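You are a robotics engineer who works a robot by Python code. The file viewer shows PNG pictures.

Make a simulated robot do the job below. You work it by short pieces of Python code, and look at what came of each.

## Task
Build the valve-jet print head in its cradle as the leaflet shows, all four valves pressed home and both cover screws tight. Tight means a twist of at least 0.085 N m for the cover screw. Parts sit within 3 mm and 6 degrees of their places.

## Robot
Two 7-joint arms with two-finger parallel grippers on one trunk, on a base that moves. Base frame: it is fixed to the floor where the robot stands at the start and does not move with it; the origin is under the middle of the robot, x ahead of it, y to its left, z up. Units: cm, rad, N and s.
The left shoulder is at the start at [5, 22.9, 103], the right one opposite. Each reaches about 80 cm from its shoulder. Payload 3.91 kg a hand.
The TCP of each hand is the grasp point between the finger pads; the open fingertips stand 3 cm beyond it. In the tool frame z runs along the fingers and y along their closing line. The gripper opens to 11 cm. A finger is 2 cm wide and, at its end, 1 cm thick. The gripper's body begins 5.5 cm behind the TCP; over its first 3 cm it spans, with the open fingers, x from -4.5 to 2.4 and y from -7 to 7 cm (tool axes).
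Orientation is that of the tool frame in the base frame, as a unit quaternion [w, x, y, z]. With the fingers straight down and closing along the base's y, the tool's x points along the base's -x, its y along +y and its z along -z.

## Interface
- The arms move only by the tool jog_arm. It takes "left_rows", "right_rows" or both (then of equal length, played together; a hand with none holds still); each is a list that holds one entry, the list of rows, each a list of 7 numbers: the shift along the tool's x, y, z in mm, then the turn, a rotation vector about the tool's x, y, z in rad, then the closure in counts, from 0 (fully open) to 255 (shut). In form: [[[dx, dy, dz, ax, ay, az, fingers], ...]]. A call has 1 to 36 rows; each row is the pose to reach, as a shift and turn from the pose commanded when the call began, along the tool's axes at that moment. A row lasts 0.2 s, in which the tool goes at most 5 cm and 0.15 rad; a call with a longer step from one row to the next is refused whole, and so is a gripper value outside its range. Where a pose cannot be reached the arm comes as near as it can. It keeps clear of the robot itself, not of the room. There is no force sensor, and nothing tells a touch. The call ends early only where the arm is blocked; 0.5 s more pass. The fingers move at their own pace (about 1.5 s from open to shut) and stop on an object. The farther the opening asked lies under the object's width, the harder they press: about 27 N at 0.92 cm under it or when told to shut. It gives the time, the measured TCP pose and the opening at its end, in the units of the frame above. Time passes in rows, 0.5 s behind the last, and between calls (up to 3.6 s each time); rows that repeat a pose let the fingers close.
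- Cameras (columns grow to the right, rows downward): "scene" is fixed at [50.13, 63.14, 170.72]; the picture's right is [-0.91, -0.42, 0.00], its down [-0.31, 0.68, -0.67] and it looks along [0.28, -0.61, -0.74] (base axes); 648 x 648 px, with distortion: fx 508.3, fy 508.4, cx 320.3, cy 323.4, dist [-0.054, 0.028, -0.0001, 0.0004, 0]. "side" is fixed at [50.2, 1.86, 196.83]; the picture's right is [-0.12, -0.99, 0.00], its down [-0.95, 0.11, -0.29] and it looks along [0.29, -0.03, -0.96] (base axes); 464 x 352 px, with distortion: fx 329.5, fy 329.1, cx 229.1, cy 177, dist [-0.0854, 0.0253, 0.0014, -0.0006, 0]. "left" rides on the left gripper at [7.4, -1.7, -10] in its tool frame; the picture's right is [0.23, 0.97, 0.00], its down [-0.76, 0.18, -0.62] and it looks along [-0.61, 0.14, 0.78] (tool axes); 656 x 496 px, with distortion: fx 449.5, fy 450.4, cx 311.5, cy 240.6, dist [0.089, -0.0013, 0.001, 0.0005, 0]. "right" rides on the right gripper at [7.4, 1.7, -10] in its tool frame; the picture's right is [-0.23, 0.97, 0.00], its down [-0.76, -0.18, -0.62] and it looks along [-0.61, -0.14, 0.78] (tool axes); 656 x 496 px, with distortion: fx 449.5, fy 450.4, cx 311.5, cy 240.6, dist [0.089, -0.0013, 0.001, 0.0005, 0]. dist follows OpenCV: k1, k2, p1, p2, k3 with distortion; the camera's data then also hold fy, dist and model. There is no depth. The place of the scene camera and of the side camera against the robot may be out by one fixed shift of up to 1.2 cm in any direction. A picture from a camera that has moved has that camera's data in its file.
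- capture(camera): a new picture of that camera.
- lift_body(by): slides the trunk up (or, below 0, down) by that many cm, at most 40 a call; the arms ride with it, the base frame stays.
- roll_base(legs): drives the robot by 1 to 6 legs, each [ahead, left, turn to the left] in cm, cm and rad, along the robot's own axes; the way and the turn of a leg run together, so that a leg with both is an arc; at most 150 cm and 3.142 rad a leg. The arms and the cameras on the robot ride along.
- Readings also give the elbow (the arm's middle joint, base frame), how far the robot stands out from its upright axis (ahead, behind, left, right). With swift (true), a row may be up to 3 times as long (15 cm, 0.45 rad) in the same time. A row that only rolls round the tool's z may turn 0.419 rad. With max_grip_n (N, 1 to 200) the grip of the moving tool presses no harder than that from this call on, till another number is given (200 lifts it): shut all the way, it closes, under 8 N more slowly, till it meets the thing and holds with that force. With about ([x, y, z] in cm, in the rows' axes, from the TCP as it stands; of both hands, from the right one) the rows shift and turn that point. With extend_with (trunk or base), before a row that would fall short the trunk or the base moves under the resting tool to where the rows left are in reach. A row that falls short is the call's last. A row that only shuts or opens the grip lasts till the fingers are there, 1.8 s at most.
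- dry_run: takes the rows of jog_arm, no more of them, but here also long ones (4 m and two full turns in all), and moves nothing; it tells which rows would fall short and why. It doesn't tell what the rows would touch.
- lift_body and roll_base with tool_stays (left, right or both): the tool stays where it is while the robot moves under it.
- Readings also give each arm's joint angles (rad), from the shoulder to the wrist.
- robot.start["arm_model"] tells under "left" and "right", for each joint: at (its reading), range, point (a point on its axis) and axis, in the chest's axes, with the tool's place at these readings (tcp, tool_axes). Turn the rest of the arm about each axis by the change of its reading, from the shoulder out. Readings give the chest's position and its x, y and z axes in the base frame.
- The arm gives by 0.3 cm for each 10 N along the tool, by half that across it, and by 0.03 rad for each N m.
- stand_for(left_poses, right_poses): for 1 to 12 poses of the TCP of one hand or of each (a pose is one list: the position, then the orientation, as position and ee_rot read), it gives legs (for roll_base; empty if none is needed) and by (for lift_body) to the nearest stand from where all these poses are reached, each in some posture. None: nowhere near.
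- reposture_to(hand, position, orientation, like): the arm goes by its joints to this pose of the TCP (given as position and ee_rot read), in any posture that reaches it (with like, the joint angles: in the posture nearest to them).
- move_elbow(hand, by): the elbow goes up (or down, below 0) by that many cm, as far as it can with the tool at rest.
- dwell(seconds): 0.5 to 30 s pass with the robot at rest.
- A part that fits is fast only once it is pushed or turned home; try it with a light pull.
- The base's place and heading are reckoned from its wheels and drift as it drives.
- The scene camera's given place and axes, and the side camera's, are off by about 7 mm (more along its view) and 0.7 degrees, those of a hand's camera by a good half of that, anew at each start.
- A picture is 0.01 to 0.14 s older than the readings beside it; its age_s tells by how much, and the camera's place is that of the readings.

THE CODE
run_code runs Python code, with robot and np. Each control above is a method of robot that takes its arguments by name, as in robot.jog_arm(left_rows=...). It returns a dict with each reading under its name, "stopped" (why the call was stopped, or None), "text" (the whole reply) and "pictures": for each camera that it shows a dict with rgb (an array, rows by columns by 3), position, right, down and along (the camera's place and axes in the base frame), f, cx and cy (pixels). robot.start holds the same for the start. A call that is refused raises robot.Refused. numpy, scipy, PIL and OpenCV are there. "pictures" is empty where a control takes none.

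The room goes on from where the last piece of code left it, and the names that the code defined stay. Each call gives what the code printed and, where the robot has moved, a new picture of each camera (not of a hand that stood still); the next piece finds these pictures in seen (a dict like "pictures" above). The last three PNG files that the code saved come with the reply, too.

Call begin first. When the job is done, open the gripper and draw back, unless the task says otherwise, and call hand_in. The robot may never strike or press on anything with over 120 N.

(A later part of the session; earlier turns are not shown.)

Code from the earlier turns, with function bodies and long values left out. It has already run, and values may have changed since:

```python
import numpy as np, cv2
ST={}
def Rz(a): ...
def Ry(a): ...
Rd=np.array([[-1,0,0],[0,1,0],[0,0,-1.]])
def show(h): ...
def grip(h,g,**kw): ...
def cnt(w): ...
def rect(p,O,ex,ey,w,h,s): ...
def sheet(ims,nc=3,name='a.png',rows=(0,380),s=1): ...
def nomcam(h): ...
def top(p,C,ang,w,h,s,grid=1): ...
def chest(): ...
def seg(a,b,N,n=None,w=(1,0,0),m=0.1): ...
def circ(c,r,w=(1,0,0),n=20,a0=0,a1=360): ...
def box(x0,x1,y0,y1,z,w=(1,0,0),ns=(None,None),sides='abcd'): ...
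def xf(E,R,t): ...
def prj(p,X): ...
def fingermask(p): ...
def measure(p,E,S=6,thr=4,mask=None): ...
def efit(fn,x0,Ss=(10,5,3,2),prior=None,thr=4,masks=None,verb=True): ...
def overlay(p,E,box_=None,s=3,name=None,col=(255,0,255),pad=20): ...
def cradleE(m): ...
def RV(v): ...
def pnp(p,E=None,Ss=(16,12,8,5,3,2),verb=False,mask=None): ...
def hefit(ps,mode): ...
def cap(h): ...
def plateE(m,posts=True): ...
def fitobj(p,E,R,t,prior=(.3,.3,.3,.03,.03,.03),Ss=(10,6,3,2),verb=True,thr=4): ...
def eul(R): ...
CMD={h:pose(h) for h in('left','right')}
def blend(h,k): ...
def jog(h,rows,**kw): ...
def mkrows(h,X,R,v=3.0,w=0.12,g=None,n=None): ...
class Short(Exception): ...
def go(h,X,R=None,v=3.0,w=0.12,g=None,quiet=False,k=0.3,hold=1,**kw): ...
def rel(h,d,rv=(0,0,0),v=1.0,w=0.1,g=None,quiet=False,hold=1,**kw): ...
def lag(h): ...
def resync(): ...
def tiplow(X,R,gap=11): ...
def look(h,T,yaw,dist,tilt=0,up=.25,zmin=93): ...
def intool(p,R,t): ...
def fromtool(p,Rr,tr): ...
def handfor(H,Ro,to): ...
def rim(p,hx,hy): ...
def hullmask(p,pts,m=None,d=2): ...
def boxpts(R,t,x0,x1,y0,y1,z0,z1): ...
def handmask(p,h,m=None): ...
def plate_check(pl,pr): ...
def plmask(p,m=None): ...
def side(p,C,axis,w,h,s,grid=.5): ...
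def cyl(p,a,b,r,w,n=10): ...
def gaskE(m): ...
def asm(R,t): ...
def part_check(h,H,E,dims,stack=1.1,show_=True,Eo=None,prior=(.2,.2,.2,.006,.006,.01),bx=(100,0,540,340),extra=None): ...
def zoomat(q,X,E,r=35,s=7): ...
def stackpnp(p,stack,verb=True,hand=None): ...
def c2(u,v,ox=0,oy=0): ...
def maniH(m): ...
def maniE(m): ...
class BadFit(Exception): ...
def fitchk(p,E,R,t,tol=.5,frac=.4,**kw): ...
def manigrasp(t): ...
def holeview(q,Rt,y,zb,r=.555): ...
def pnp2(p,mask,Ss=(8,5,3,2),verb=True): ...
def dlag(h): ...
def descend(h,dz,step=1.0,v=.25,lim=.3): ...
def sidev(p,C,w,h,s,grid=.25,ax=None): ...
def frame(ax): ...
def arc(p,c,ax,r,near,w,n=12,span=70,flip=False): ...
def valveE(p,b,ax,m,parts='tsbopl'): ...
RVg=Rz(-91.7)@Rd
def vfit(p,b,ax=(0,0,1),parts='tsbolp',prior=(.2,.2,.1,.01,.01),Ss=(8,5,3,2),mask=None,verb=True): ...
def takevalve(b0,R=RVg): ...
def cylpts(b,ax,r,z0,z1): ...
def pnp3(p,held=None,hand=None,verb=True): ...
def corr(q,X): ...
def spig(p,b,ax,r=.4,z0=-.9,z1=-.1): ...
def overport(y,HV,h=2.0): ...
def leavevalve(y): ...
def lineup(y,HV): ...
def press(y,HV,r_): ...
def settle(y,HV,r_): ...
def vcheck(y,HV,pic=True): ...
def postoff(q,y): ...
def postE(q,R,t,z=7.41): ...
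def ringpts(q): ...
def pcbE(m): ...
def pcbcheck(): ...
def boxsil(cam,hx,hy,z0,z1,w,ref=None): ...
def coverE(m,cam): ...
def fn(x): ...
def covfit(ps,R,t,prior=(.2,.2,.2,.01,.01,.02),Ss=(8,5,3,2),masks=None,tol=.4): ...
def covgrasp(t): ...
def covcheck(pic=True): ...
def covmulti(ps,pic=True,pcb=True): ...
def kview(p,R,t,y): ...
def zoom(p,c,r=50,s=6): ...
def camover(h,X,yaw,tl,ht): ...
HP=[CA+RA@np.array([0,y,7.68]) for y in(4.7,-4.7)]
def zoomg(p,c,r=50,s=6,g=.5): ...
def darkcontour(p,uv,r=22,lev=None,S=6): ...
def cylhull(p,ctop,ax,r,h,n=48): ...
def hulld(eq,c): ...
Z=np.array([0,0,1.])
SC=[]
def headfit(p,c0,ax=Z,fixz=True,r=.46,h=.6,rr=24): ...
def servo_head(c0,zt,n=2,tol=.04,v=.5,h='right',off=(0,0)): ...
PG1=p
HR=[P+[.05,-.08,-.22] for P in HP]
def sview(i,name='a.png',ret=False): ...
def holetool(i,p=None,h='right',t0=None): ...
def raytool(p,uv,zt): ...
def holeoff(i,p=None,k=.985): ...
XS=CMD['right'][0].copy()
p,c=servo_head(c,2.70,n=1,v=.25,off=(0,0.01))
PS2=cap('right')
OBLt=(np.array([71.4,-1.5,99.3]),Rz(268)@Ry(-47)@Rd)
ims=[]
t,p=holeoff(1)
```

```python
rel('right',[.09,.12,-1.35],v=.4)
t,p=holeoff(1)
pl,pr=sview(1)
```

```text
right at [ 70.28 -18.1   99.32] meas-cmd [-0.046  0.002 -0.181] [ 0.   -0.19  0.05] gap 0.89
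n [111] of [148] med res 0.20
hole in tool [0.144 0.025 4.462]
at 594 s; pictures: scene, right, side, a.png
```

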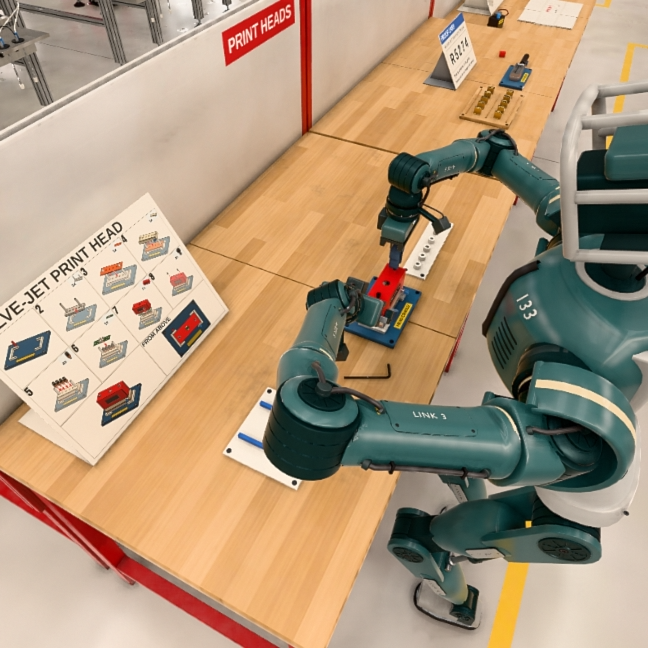

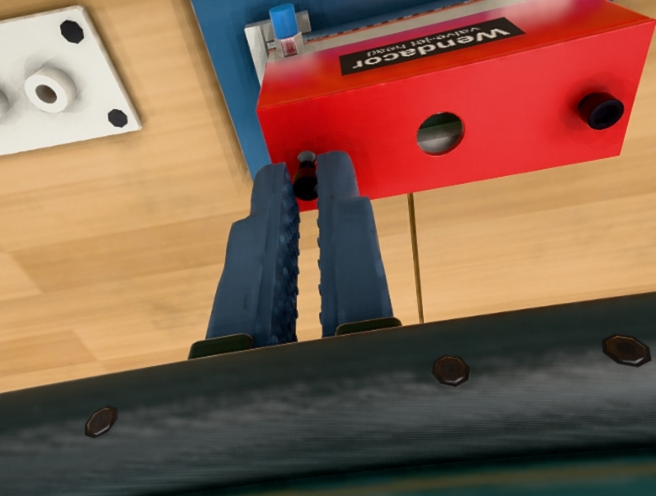

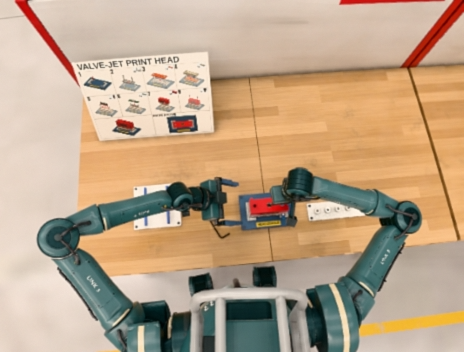

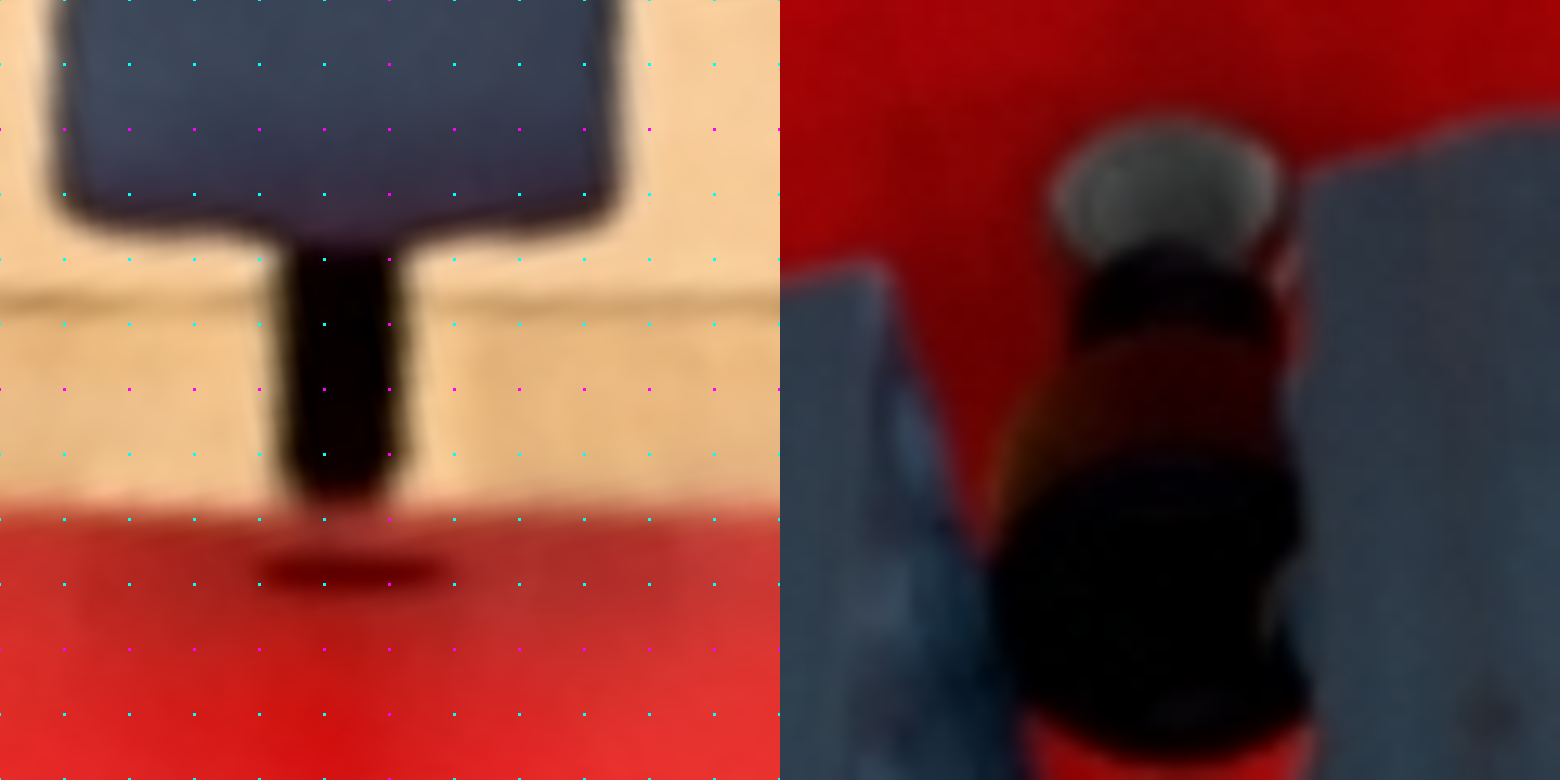

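```python
rel('right',[-.055,-.02,-.36],v=.12)
t,p=holeoff(1)
pl,pr=sview(1)
```

```text
right at [ 70.36 -18.14  99.13] meas-cmd [ 0.089 -0.018 -0.011] [ 0.11 -0.19  0.05] gap 0.89
n [106] of [148] med res 0.19
hole in tool [0.081 0.033 4.143]
at 595 s; pictures: scene, right, side, a.png
```

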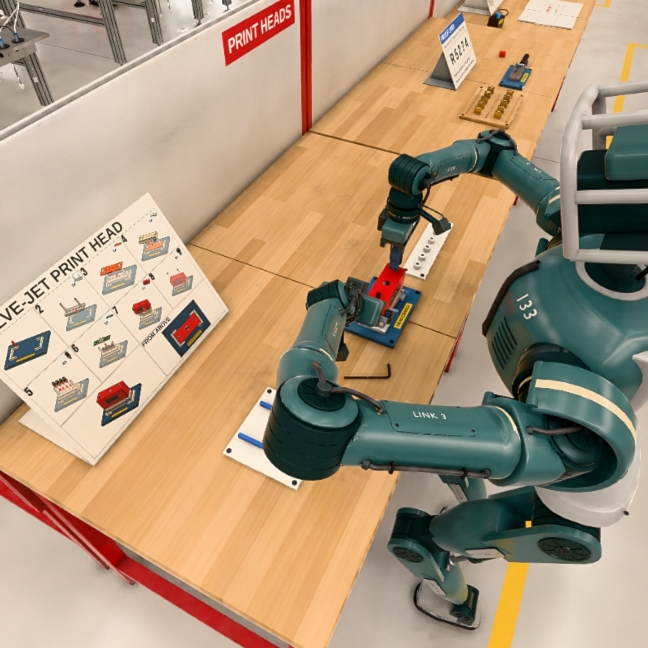

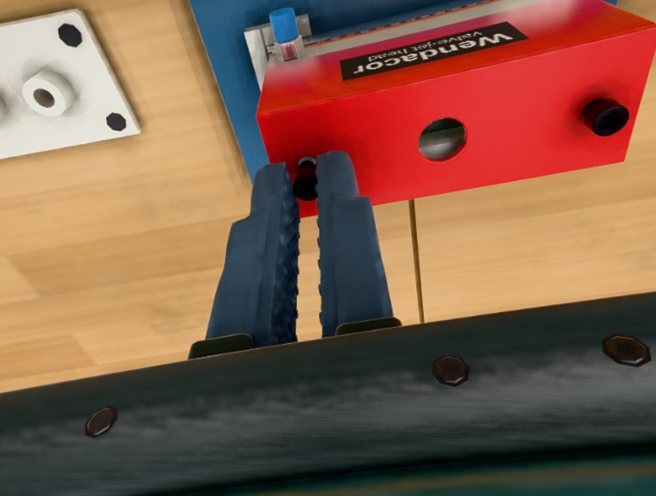

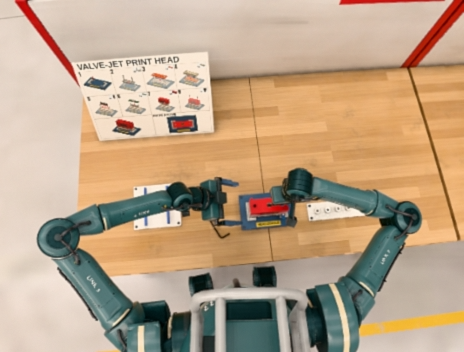

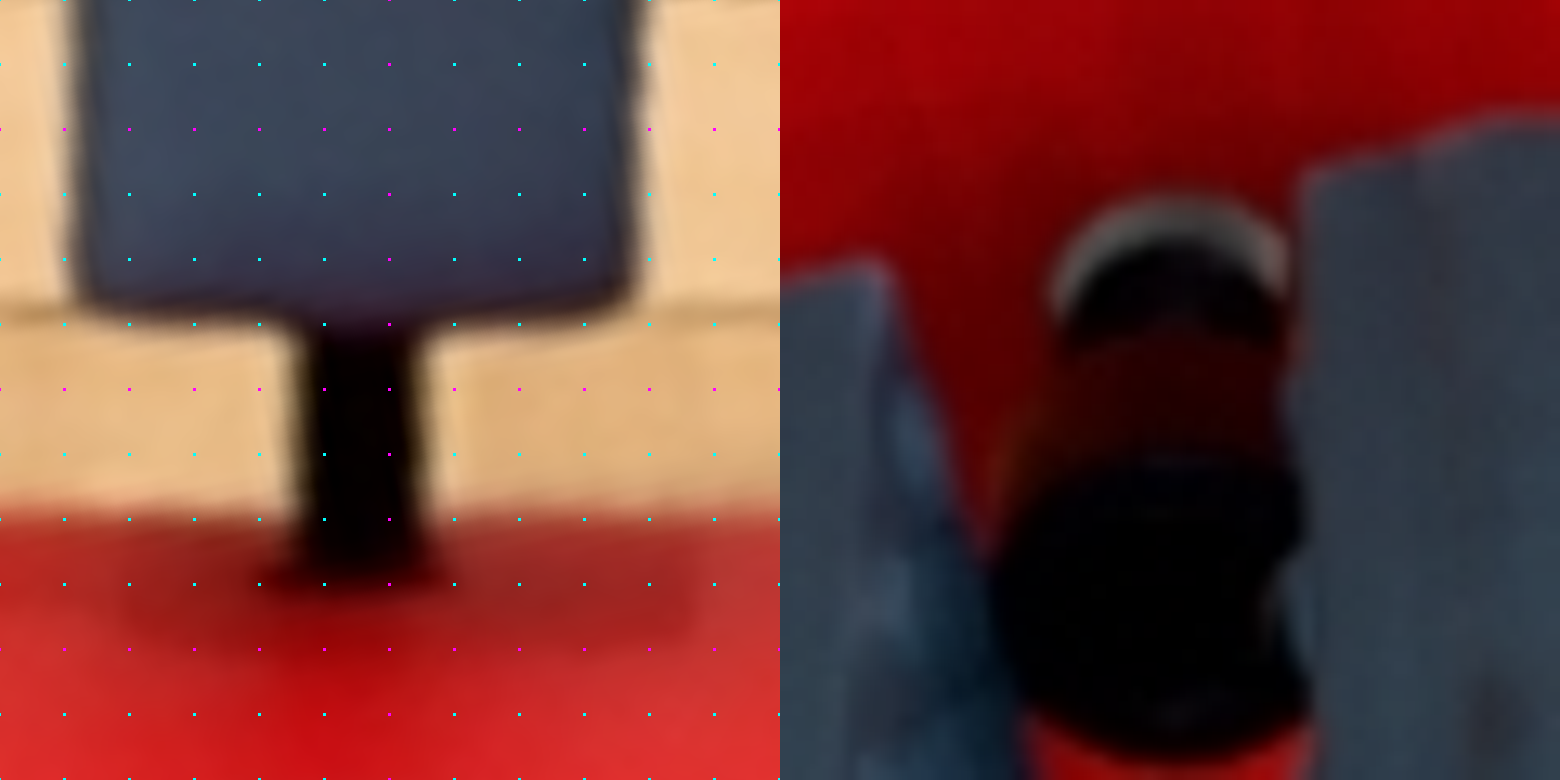

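```python
ims=[]
for d in([0,-.01,-.25],[0,0,-.2],[0,0,-.13]):
    rel('right',d,v=.08,quiet=True); t,p=holeoff(1); print('cmd',CMD['right'][0],dlag('right'))
    ims+=sview(1,ret=True)[0][:1]
sheet(ims,3,s=.8)
```

```text
n [105] of [148] med res 0.17
hole in tool [0.076 0.034 3.937]
cmd [ 70.271 -18.132  98.891] [ 0.029 -0.038  0.009]
n [105] of [148] med res 0.15
hole in tool [0.09  0.057 3.668]
cmd [ 70.271 -18.132  98.691] [0.009 0.002 0.019]
n [104] of [148] med res 0.16
hole in tool [0.093 0.058 3.664]
cmd [ 70.271 -18.132  98.561] [ 0.009 -0.008  0.149]
at 598 s; pictures: scene, right, side, a.png
```

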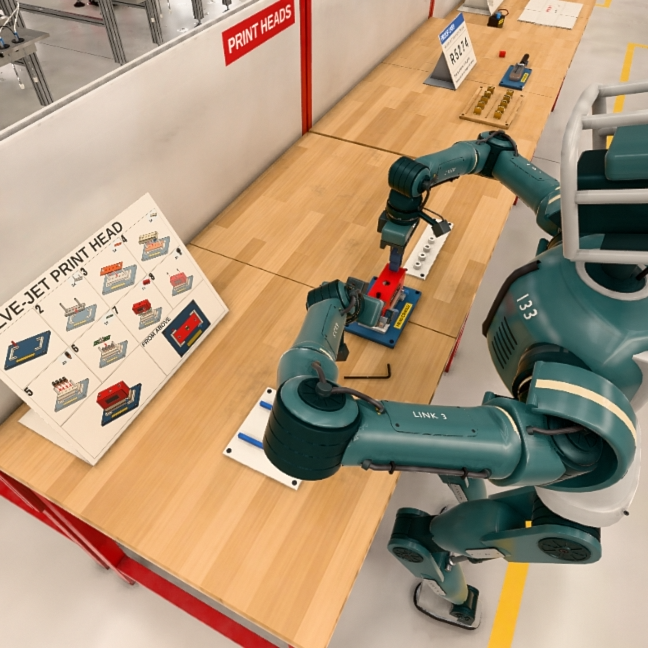

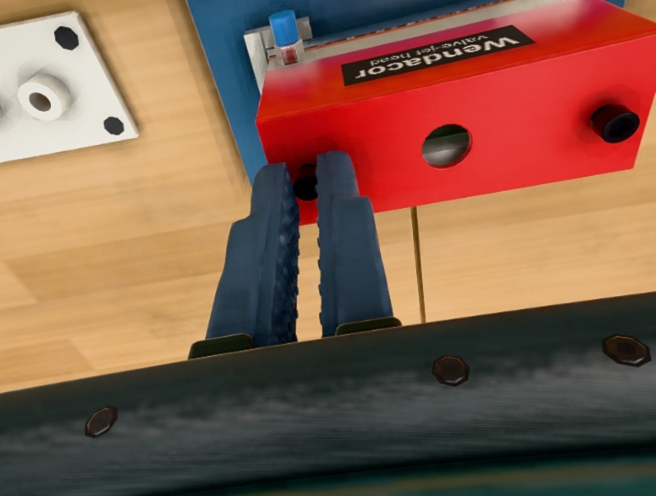

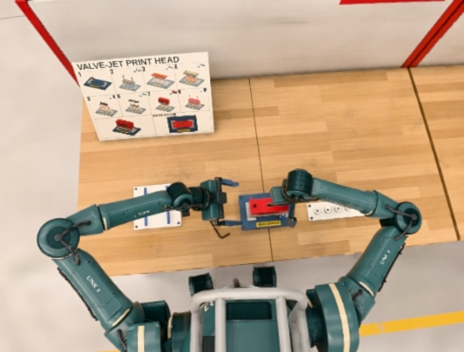

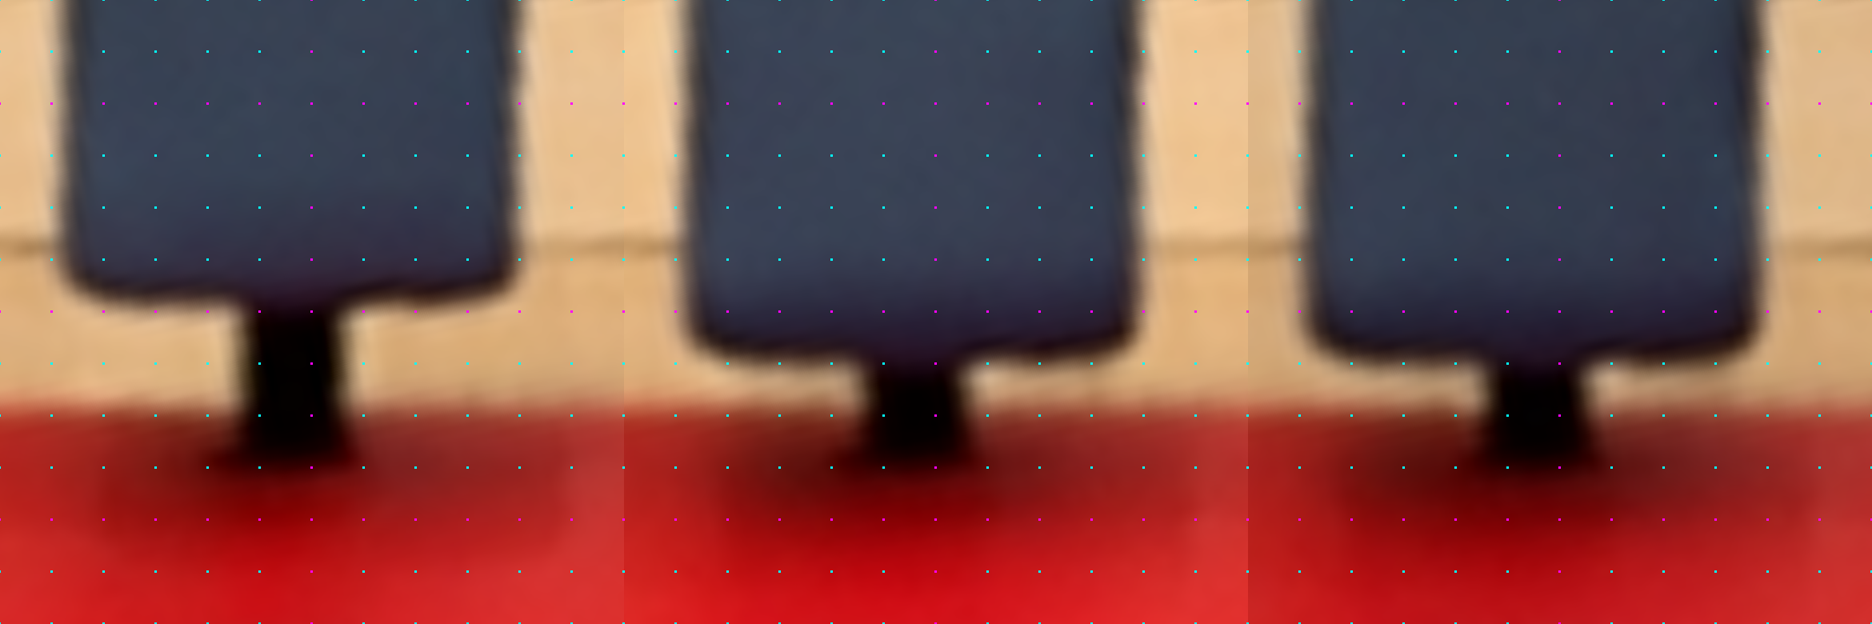

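```python
XS2=CMD['right'][0].copy(); ims=[]
for yw in(-90,-180,-270):
    go('right',XS2,Rz(yw)@Rd,w=.14,k=0); print(dlag('right'))
    ims+=sview(1,ret=True)[0][:1]
sheet(ims,3,s=.8)
```

```text
right [ 70.26 -18.17  98.68] rot [  0.162   0.163 -90.324] gap 0.89 q [ 1.431  0.876 -1.253  2.131 -1.536  1.792 -0.314] el [59.19, -45.53, 111.16]
[-0.011 -0.038  0.119]
right [ 70.21 -18.07  98.39] rot [   0.       0.229 -179.885] gap 0.89 q [ 1.421  0.873 -1.244  2.133 -1.541  1.801  1.255] el [59.13, -45.04, 110.89]
[-0.061  0.062 -0.171]
right [ 70.25 -18.05  98.37] rot [ 0.162  0.163 89.676] gap 0.89 q [ 1.412  0.867 -1.234  2.129 -1.543  1.81   2.831] el [59.23, -45.22, 110.64]
[-0.021  0.082 -0.191]
at 606 s; pictures: scene, right, side, a.png
```

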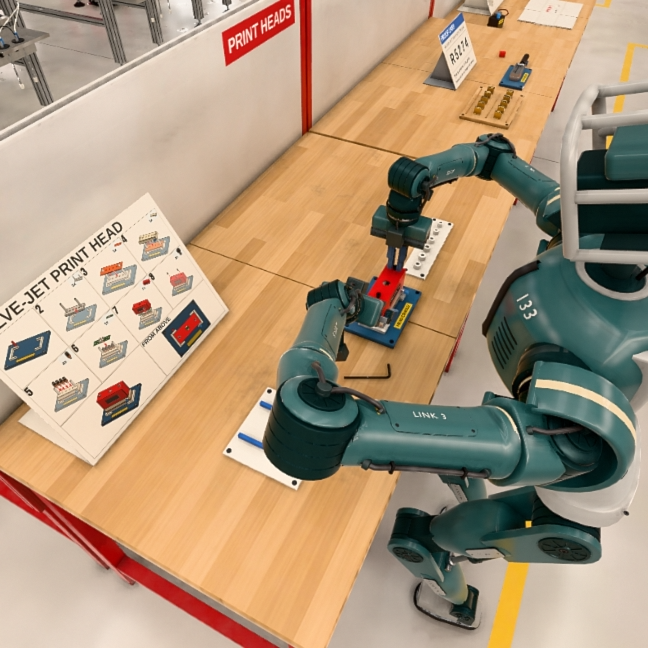

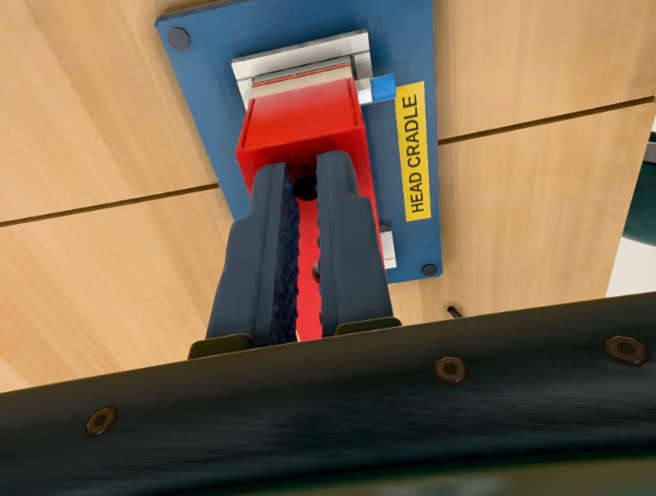

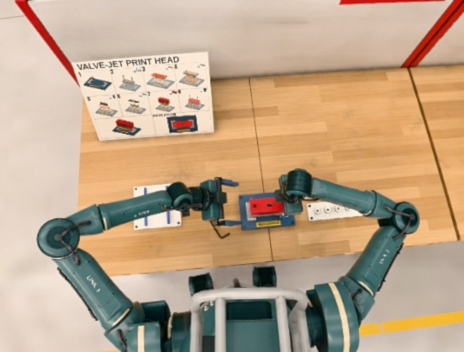

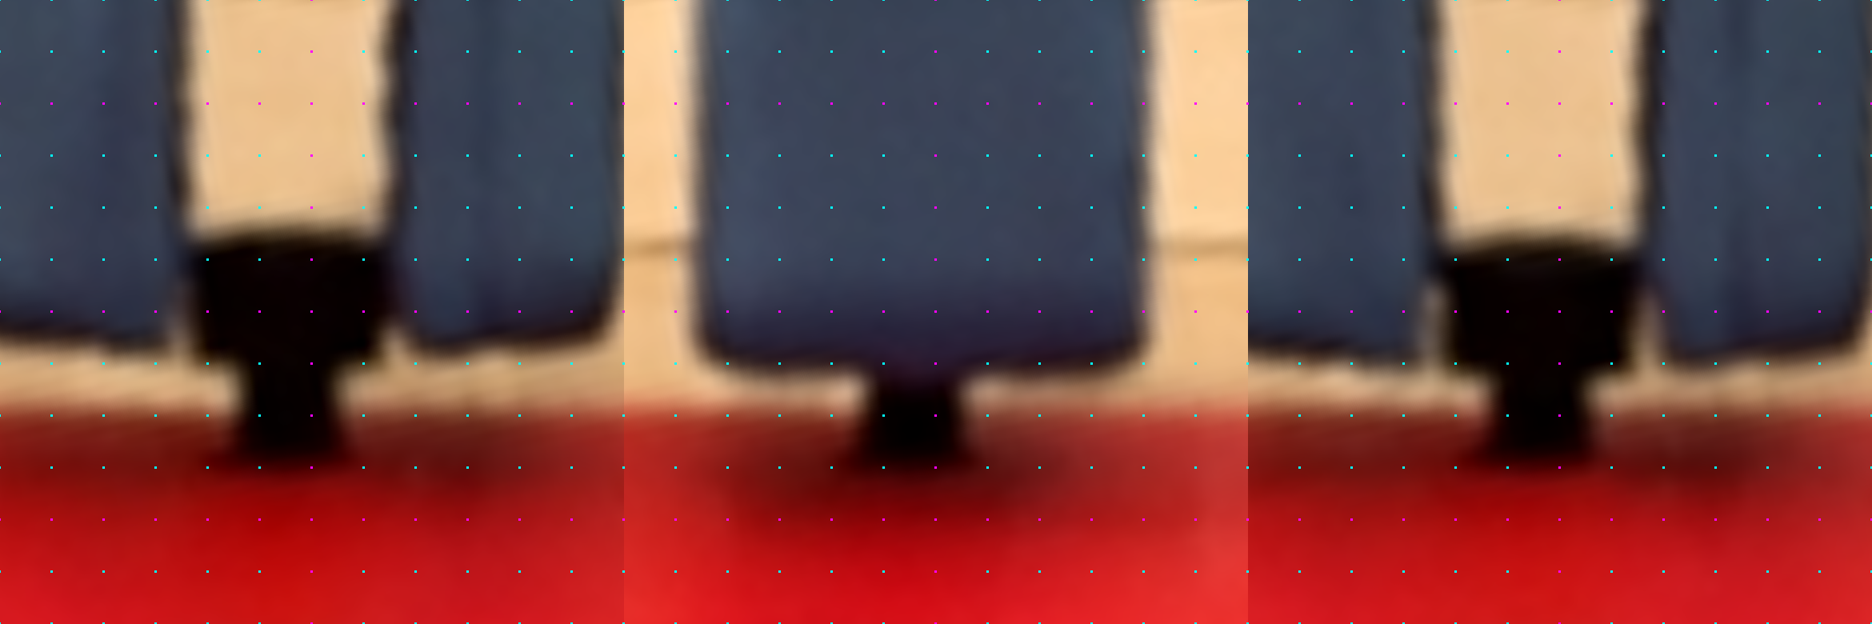

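```python
def headtop(i,pl=None,n=3):
    o=[]
    for k in range(n):
        q=cap('left'); C=HP[i]+[0,0,.6]; v=q['position']-C; e1=np.cross(Z,v); e1/=np.linalg.norm(e1)
        A=rect(q,C,e1,Z,3,3,100).astype(float); cx=HX[i]
        pr_=A[:,cx-22:cx+22,0].mean(1); j=np.argmax(pr_[40:]<35)+40; hi=pr_[j-25:j-18].mean(); lo=pr_[j+8:j+15].mean(); m=(hi+lo)/2
        k0=j-20+np.argmax(pr_[j-20:]<m); y=k0-1+(pr_[k0-1]-m)/(pr_[k0-1]-pr_[k0]); o.append((150-y)/100)
    return round(float(np.mean(o)),3),q
HX={0:146,1:139}
def turnto(y0,y1,dz=0,w=.14,X=None):
    X0=CMD['right'][0].copy(); n=int(np.ceil(abs(y1-y0)/170))
    for k in range(1,n+1): go('right',X0+[0,0,dz*k/n],Rz(y0+(y1-y0)*k/n)@Rd,w=w,k=0,quiet=True)
def stroke(i,y0=-270,ys=52,y1=-270,dz=-.11,pre=0,force=200):
    grip('right',cnt(2.0))
    if pre: rel('right',[0,0,pre],v=.1,quiet=True)
    turnto(y0,ys)
    grip('right',255,max_grip_n=force)
    turnto(ys,y1,dz); show('right')
    h,q=headtop(i); print('head top',h,'lag',dlag('right'))
    return sidev(q,HP[i]+[0,0,.6],3,3,200)
print(headtop(1)[0])
ims=[stroke(1,pre=.03),stroke(1)]
sheet(ims,2)
```

```text
0.373
right gap 2.01
right gap 0.85
right [ 70.3  -18.05  98.44] rot [-0.081 -0.081 89.676] gap 0.85 q [ 1.496  0.887 -1.325  2.133 -1.513  1.754  2.827] el [59.27, -45.76, 111.8]
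head top 0.276 lag [ 0.029  0.082 -0.041]
right gap 1.95
right gap 0.86
right [ 70.34 -18.14  98.36] rot [-0.081 -0.081 89.919] gap 0.86 q [ 1.456  0.88  -1.279  2.131 -1.525  1.777  2.824] el [58.98, -45.56, 110.79]
head top 0.187 lag [ 0.069 -0.008 -0.011]
at 647 s; pictures: scene, side, a.png
```

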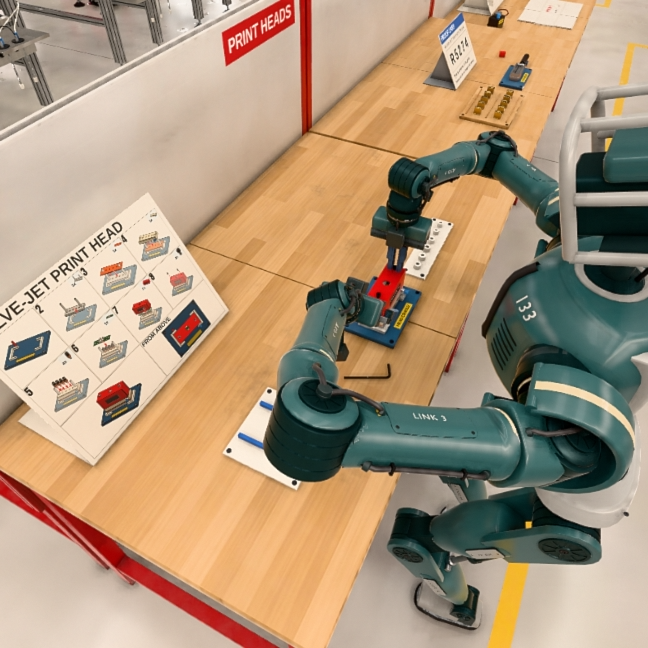

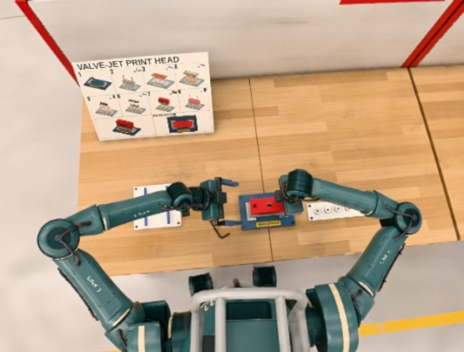

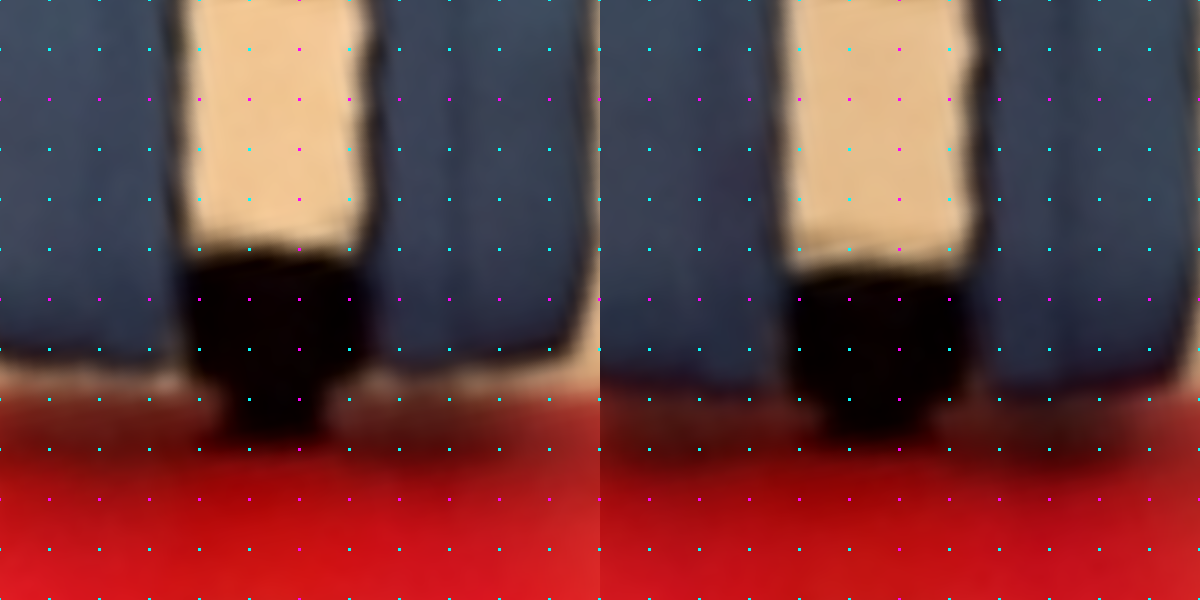

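```python
ims=[stroke(1,dz=-.09,pre=.02),stroke(1,dz=-.08,pre=.02)]
sheet(ims,2)
```

```text
right gap 1.95
right gap 0.88
right [ 70.28 -18.11  98.16] rot [-0.162 -0.    89.838] gap 0.88 q [ 1.405  0.871 -1.241  2.135 -1.557  1.798  2.829] el [59.29, -45.42, 110.32]
head top 0.095 lag [ 0.009  0.022 -0.141]
right gap 2.0
right gap 0.84
right [ 70.27 -18.07  98.2 ] rot [ 0.162 -0.162 90.   ] gap 0.84 q [ 1.484  0.883 -1.314  2.129 -1.515  1.759  2.822] el [59.13, -45.66, 111.21]
head top 0.009 lag [-0.001  0.062 -0.041]
at 689 s; pictures: scene, side, a.png
```

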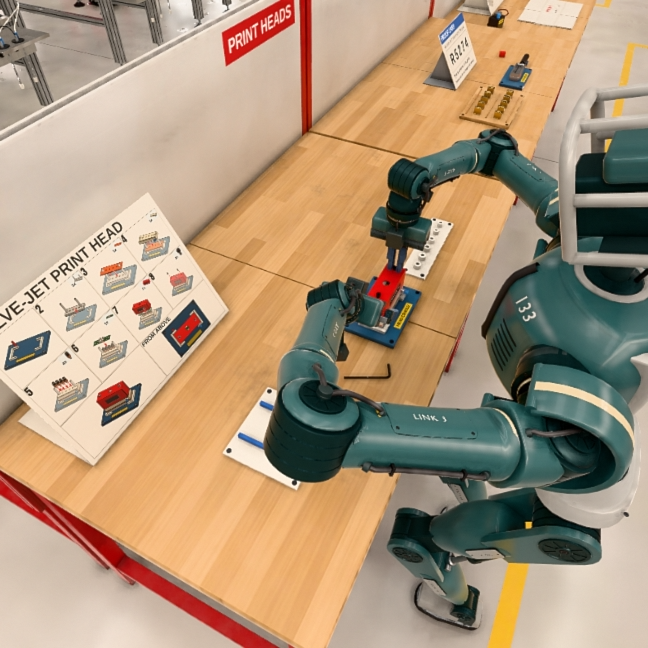

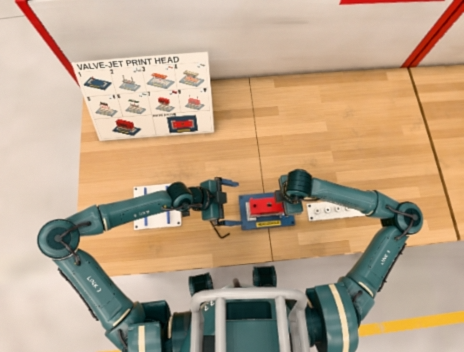

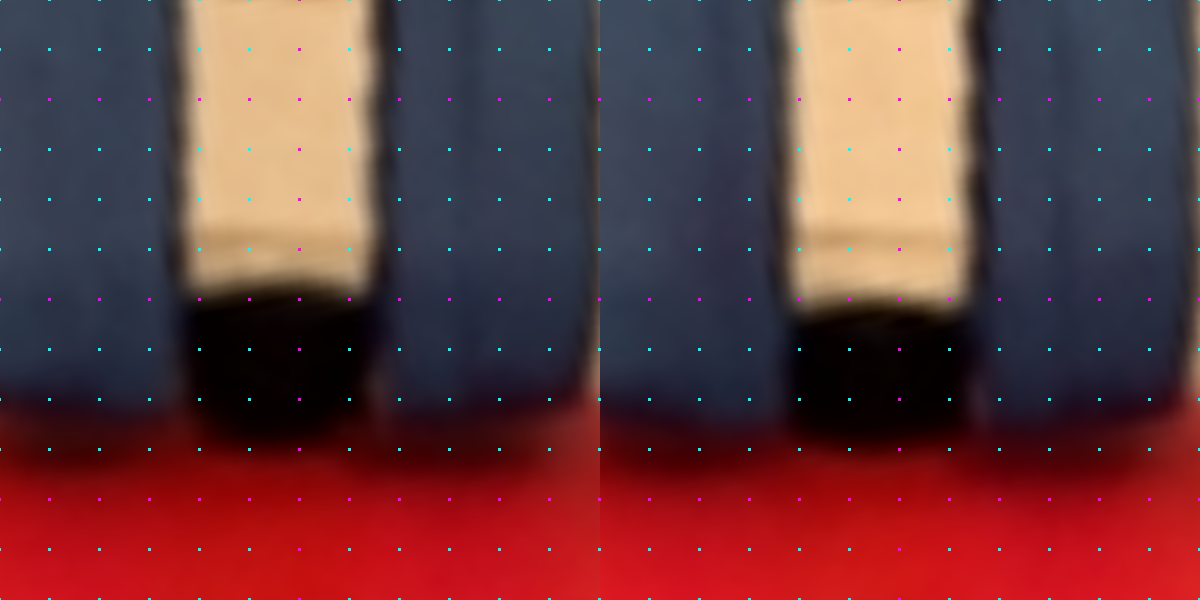

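```python
XT2=CMD['right'][0].copy(); print(XT2)
grip('right',cnt(2.2))
rel('right',[0,0,2.5],v=.6)
OBLu=(np.array([71.6,3.5,95.3]),Rz(268)@Ry(-47)@Rd)
go('left',*OBLu,v=1.5)
turnto(-270,-90)
go('right',XS+[0,0,2.2],Rz(-90)@Rd,v=1.5,k=0)
go('right',XS+[0,0,.04],Rz(-90)@Rd,v=.5,k=0)
pl,pr=sview(0)
```

```text
[ 70.271 -18.132  98.241]
right gap 2.22
right at [ 70.29 -18.13 100.68] meas-cmd [ 0.019  0.002 -0.061] [ 0.16  0.16 -0.  ] gap 2.22
left [71.56  3.65 95.39] rot [ -0.075 -47.292 -91.649] gap 10.99 q [ 1.897  0.745 -2.121  2.046 -0.846  0.482  2.276] el [60.53, 42.79, 119.73]
right [ 70.44  -8.91 100.59] rot [  0.162   0.162 -90.   ] gap 2.22 q [ 1.494  0.553 -1.269  2.012 -1.518  1.834 -0.108] el [65.27, -37.26, 111.69]
right [70.61 -8.8  98.3 ] rot [  0.162   0.162 -90.   ] gap 2.22 q [ 1.456  0.56  -1.299  2.021 -1.569  1.803 -0.115] el [64.99, -37.49, 110.52]
at 702 s; pictures: scene, right, left, side, a.png
```

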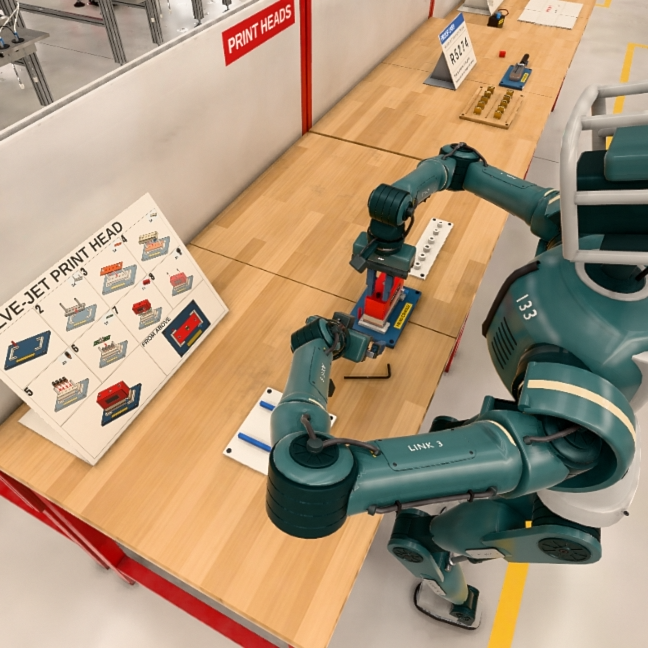

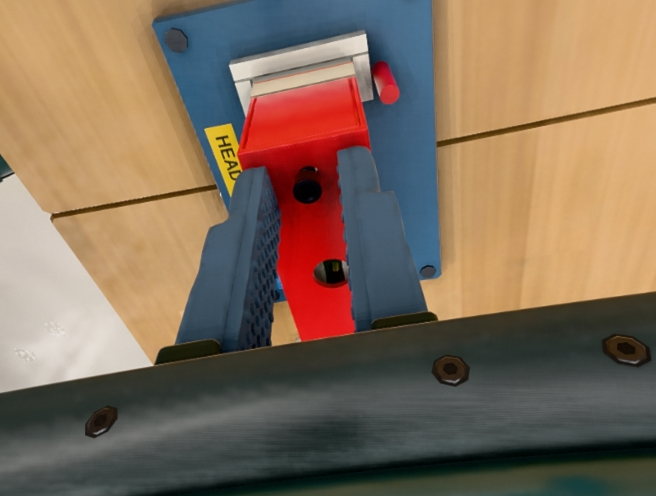

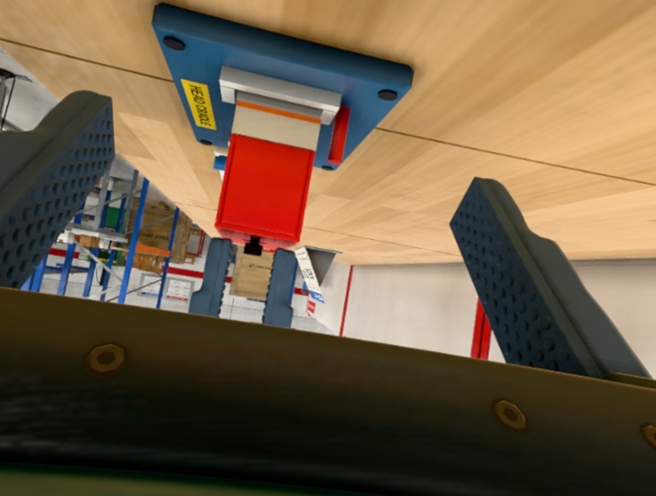

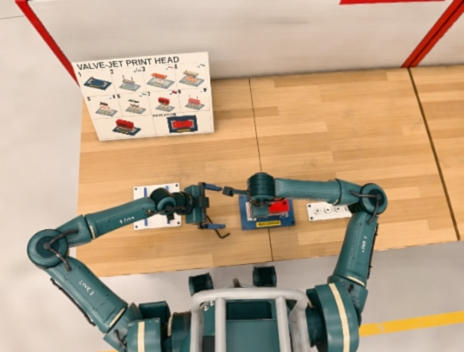

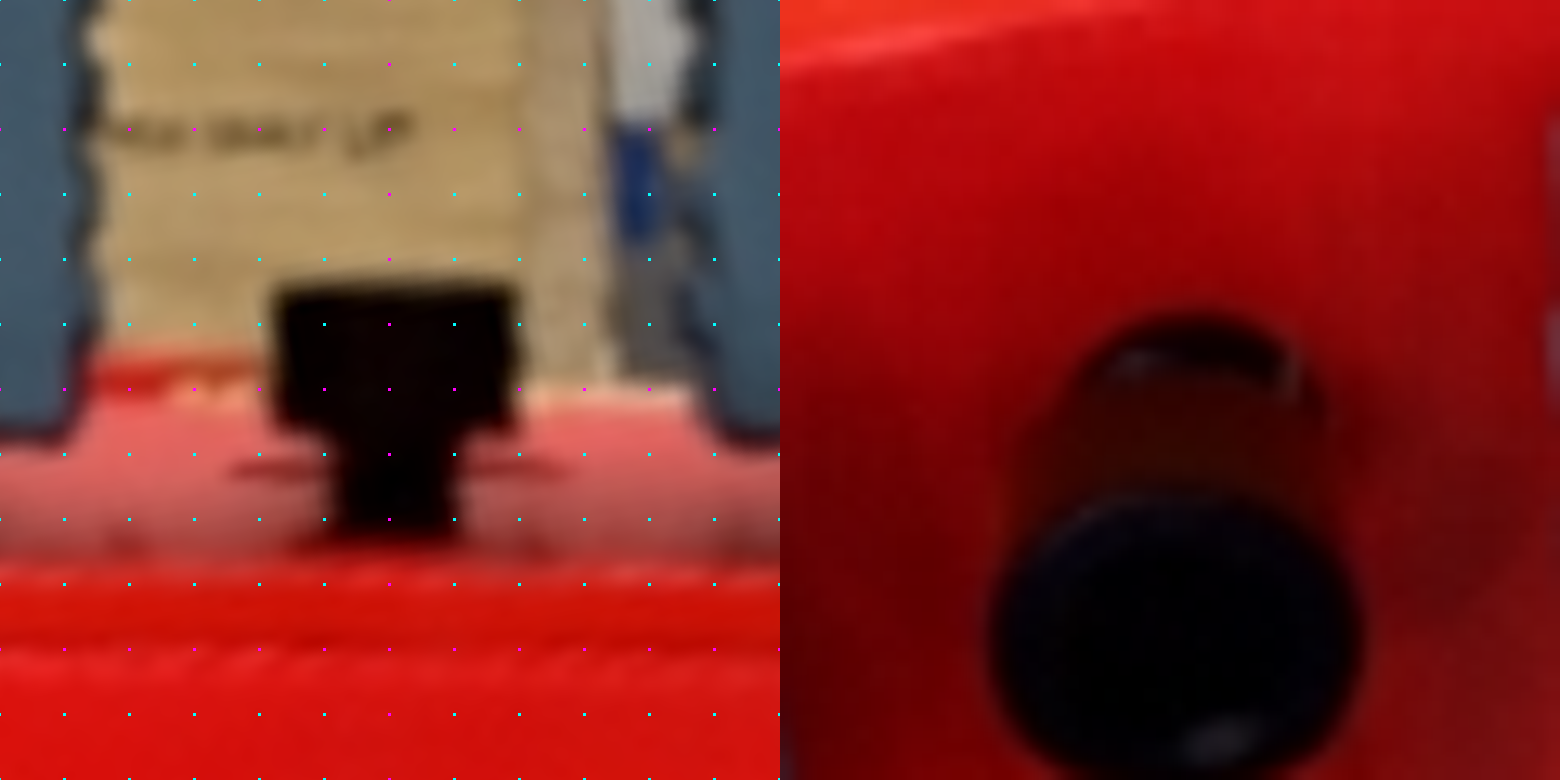

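```python
HX[0]=152
print(headtop(0)[0])
ims=[stroke(0,y0=-90,ys=62,y1=-262,dz=-.09,pre=.09)]
for k in range(2): ims.append(stroke(0,y0=-262,ys=62,y1=-262,dz=-.09))
sheet(ims,3)
```

```text
0.422
right gap 1.94
right gap 0.84
right [70.52 -8.78 98.42] rot [-0.086 -0.075 97.865] gap 0.84 q [ 1.524  0.578 -1.389  2.025 -1.538  1.726  2.885] el [64.9, -37.65, 112.57]
head top 0.361 lag [ 0.059 -0.023 -0.008]
right gap 1.92
right gap 0.9
right [70.48 -8.74 98.23] rot [ 0.     0.    97.952] gap 0.9 q [ 1.529  0.576 -1.381  2.021 -1.529  1.735  2.885] el [65.28, -37.75, 112.54]
head top 0.357 lag [ 0.019  0.017 -0.108]
right gap 1.99
right gap 0.85
right [70.62 -8.78 98.11] rot [ 0.237 -0.098 97.865] gap 0.85 q [ 1.435  0.555 -1.279  2.019 -1.58   1.817  2.889] el [65.2, -37.44, 110.08]
head top 0.358 lag [ 0.159 -0.023 -0.138]
at 758 s; pictures: scene, right, side, a.png
```

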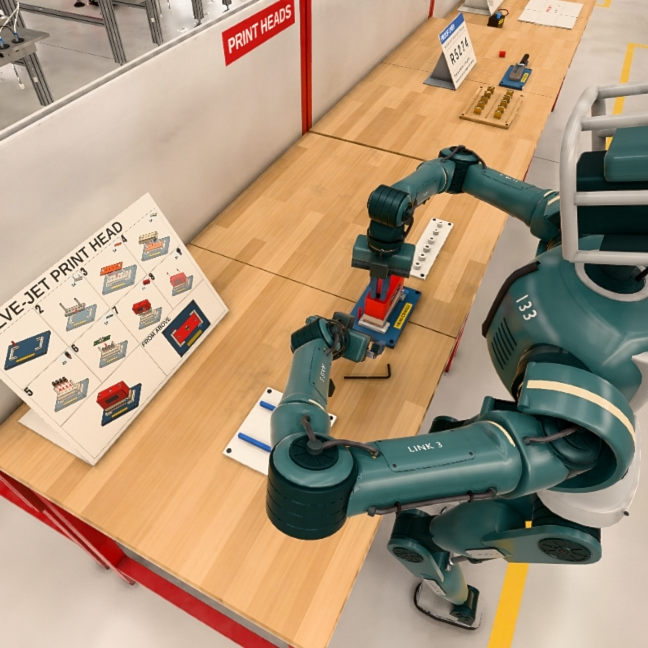

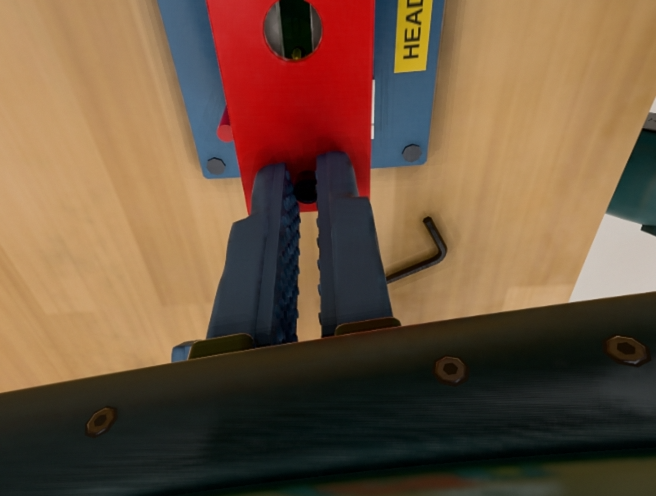

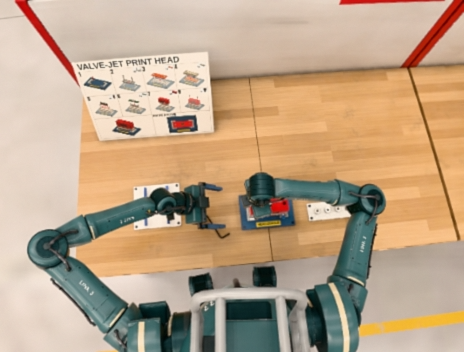

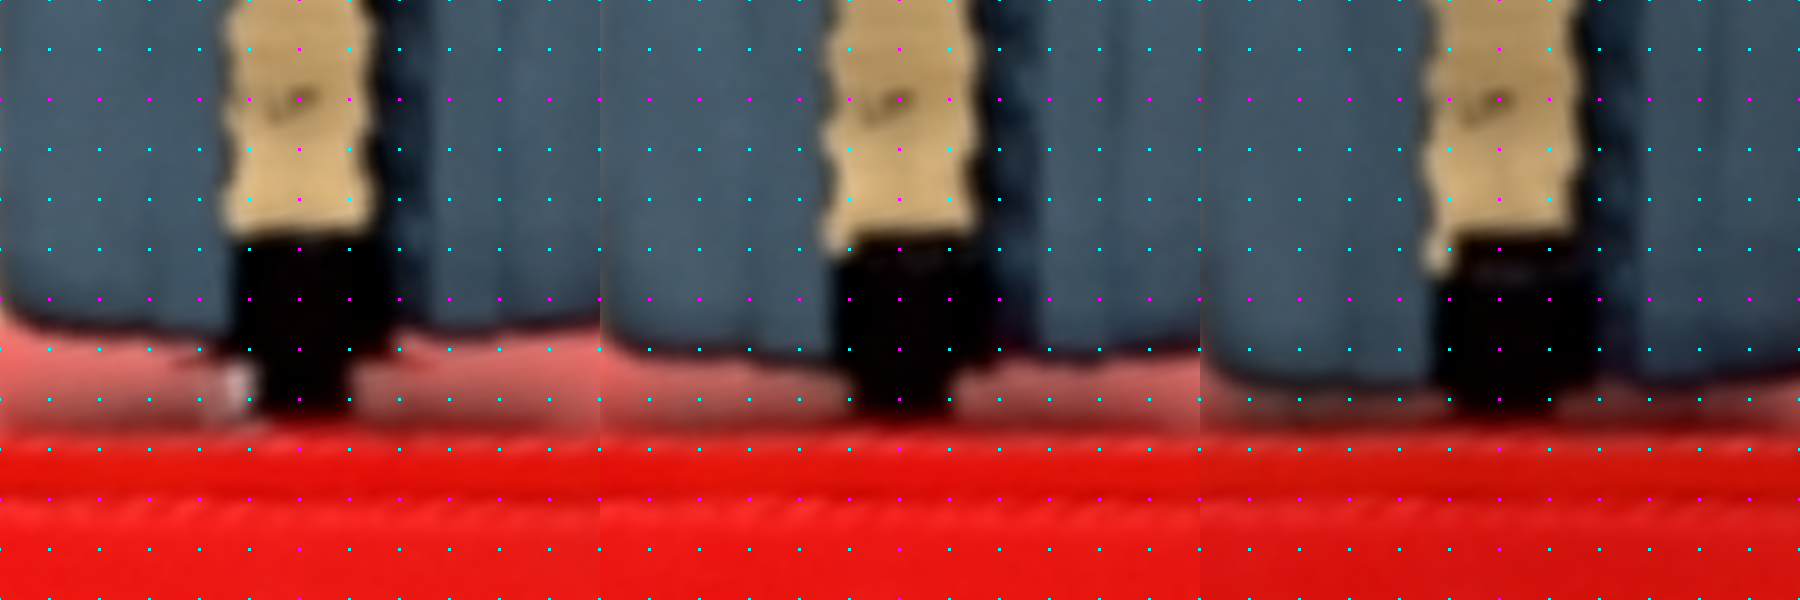

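```python
OBLv=(np.array([69.9,3.5,95.3]),Rz(276)@Ry(-47)@Rd)
go('left',*OBLv,v=1)
pl=cap('left'); print(pl['position'])
ims=[sidev(pl,HP[0]+[0,0,.6],3,3,200)]
print(headtop(0)[0])
ims.append(stroke(0,y0=-262,ys=62,y1=-262,dz=-.08,pre=.03))
sheet(ims,2)
```

```text
left [70.    3.52 95.3 ] rot [  0.17  -46.819 -84.067] gap 10.99 q [ 2.07   0.688 -2.32   2.178 -0.977  0.243  2.557] el [59.89, 41.6, 123.68]
[67.555 15.362 96.932]
0.112
right gap 1.97
right gap 0.85
right [70.54 -8.85 98.03] rot [ 0.086  0.076 97.542] gap 0.85 q [ 1.48   0.565 -1.335  2.021 -1.559  1.773  2.89 ] el [64.97, -37.4, 110.97]
head top 0.079 lag [ 0.079 -0.093 -0.168]
at 780 s; pictures: scene, left, side, a.png
```

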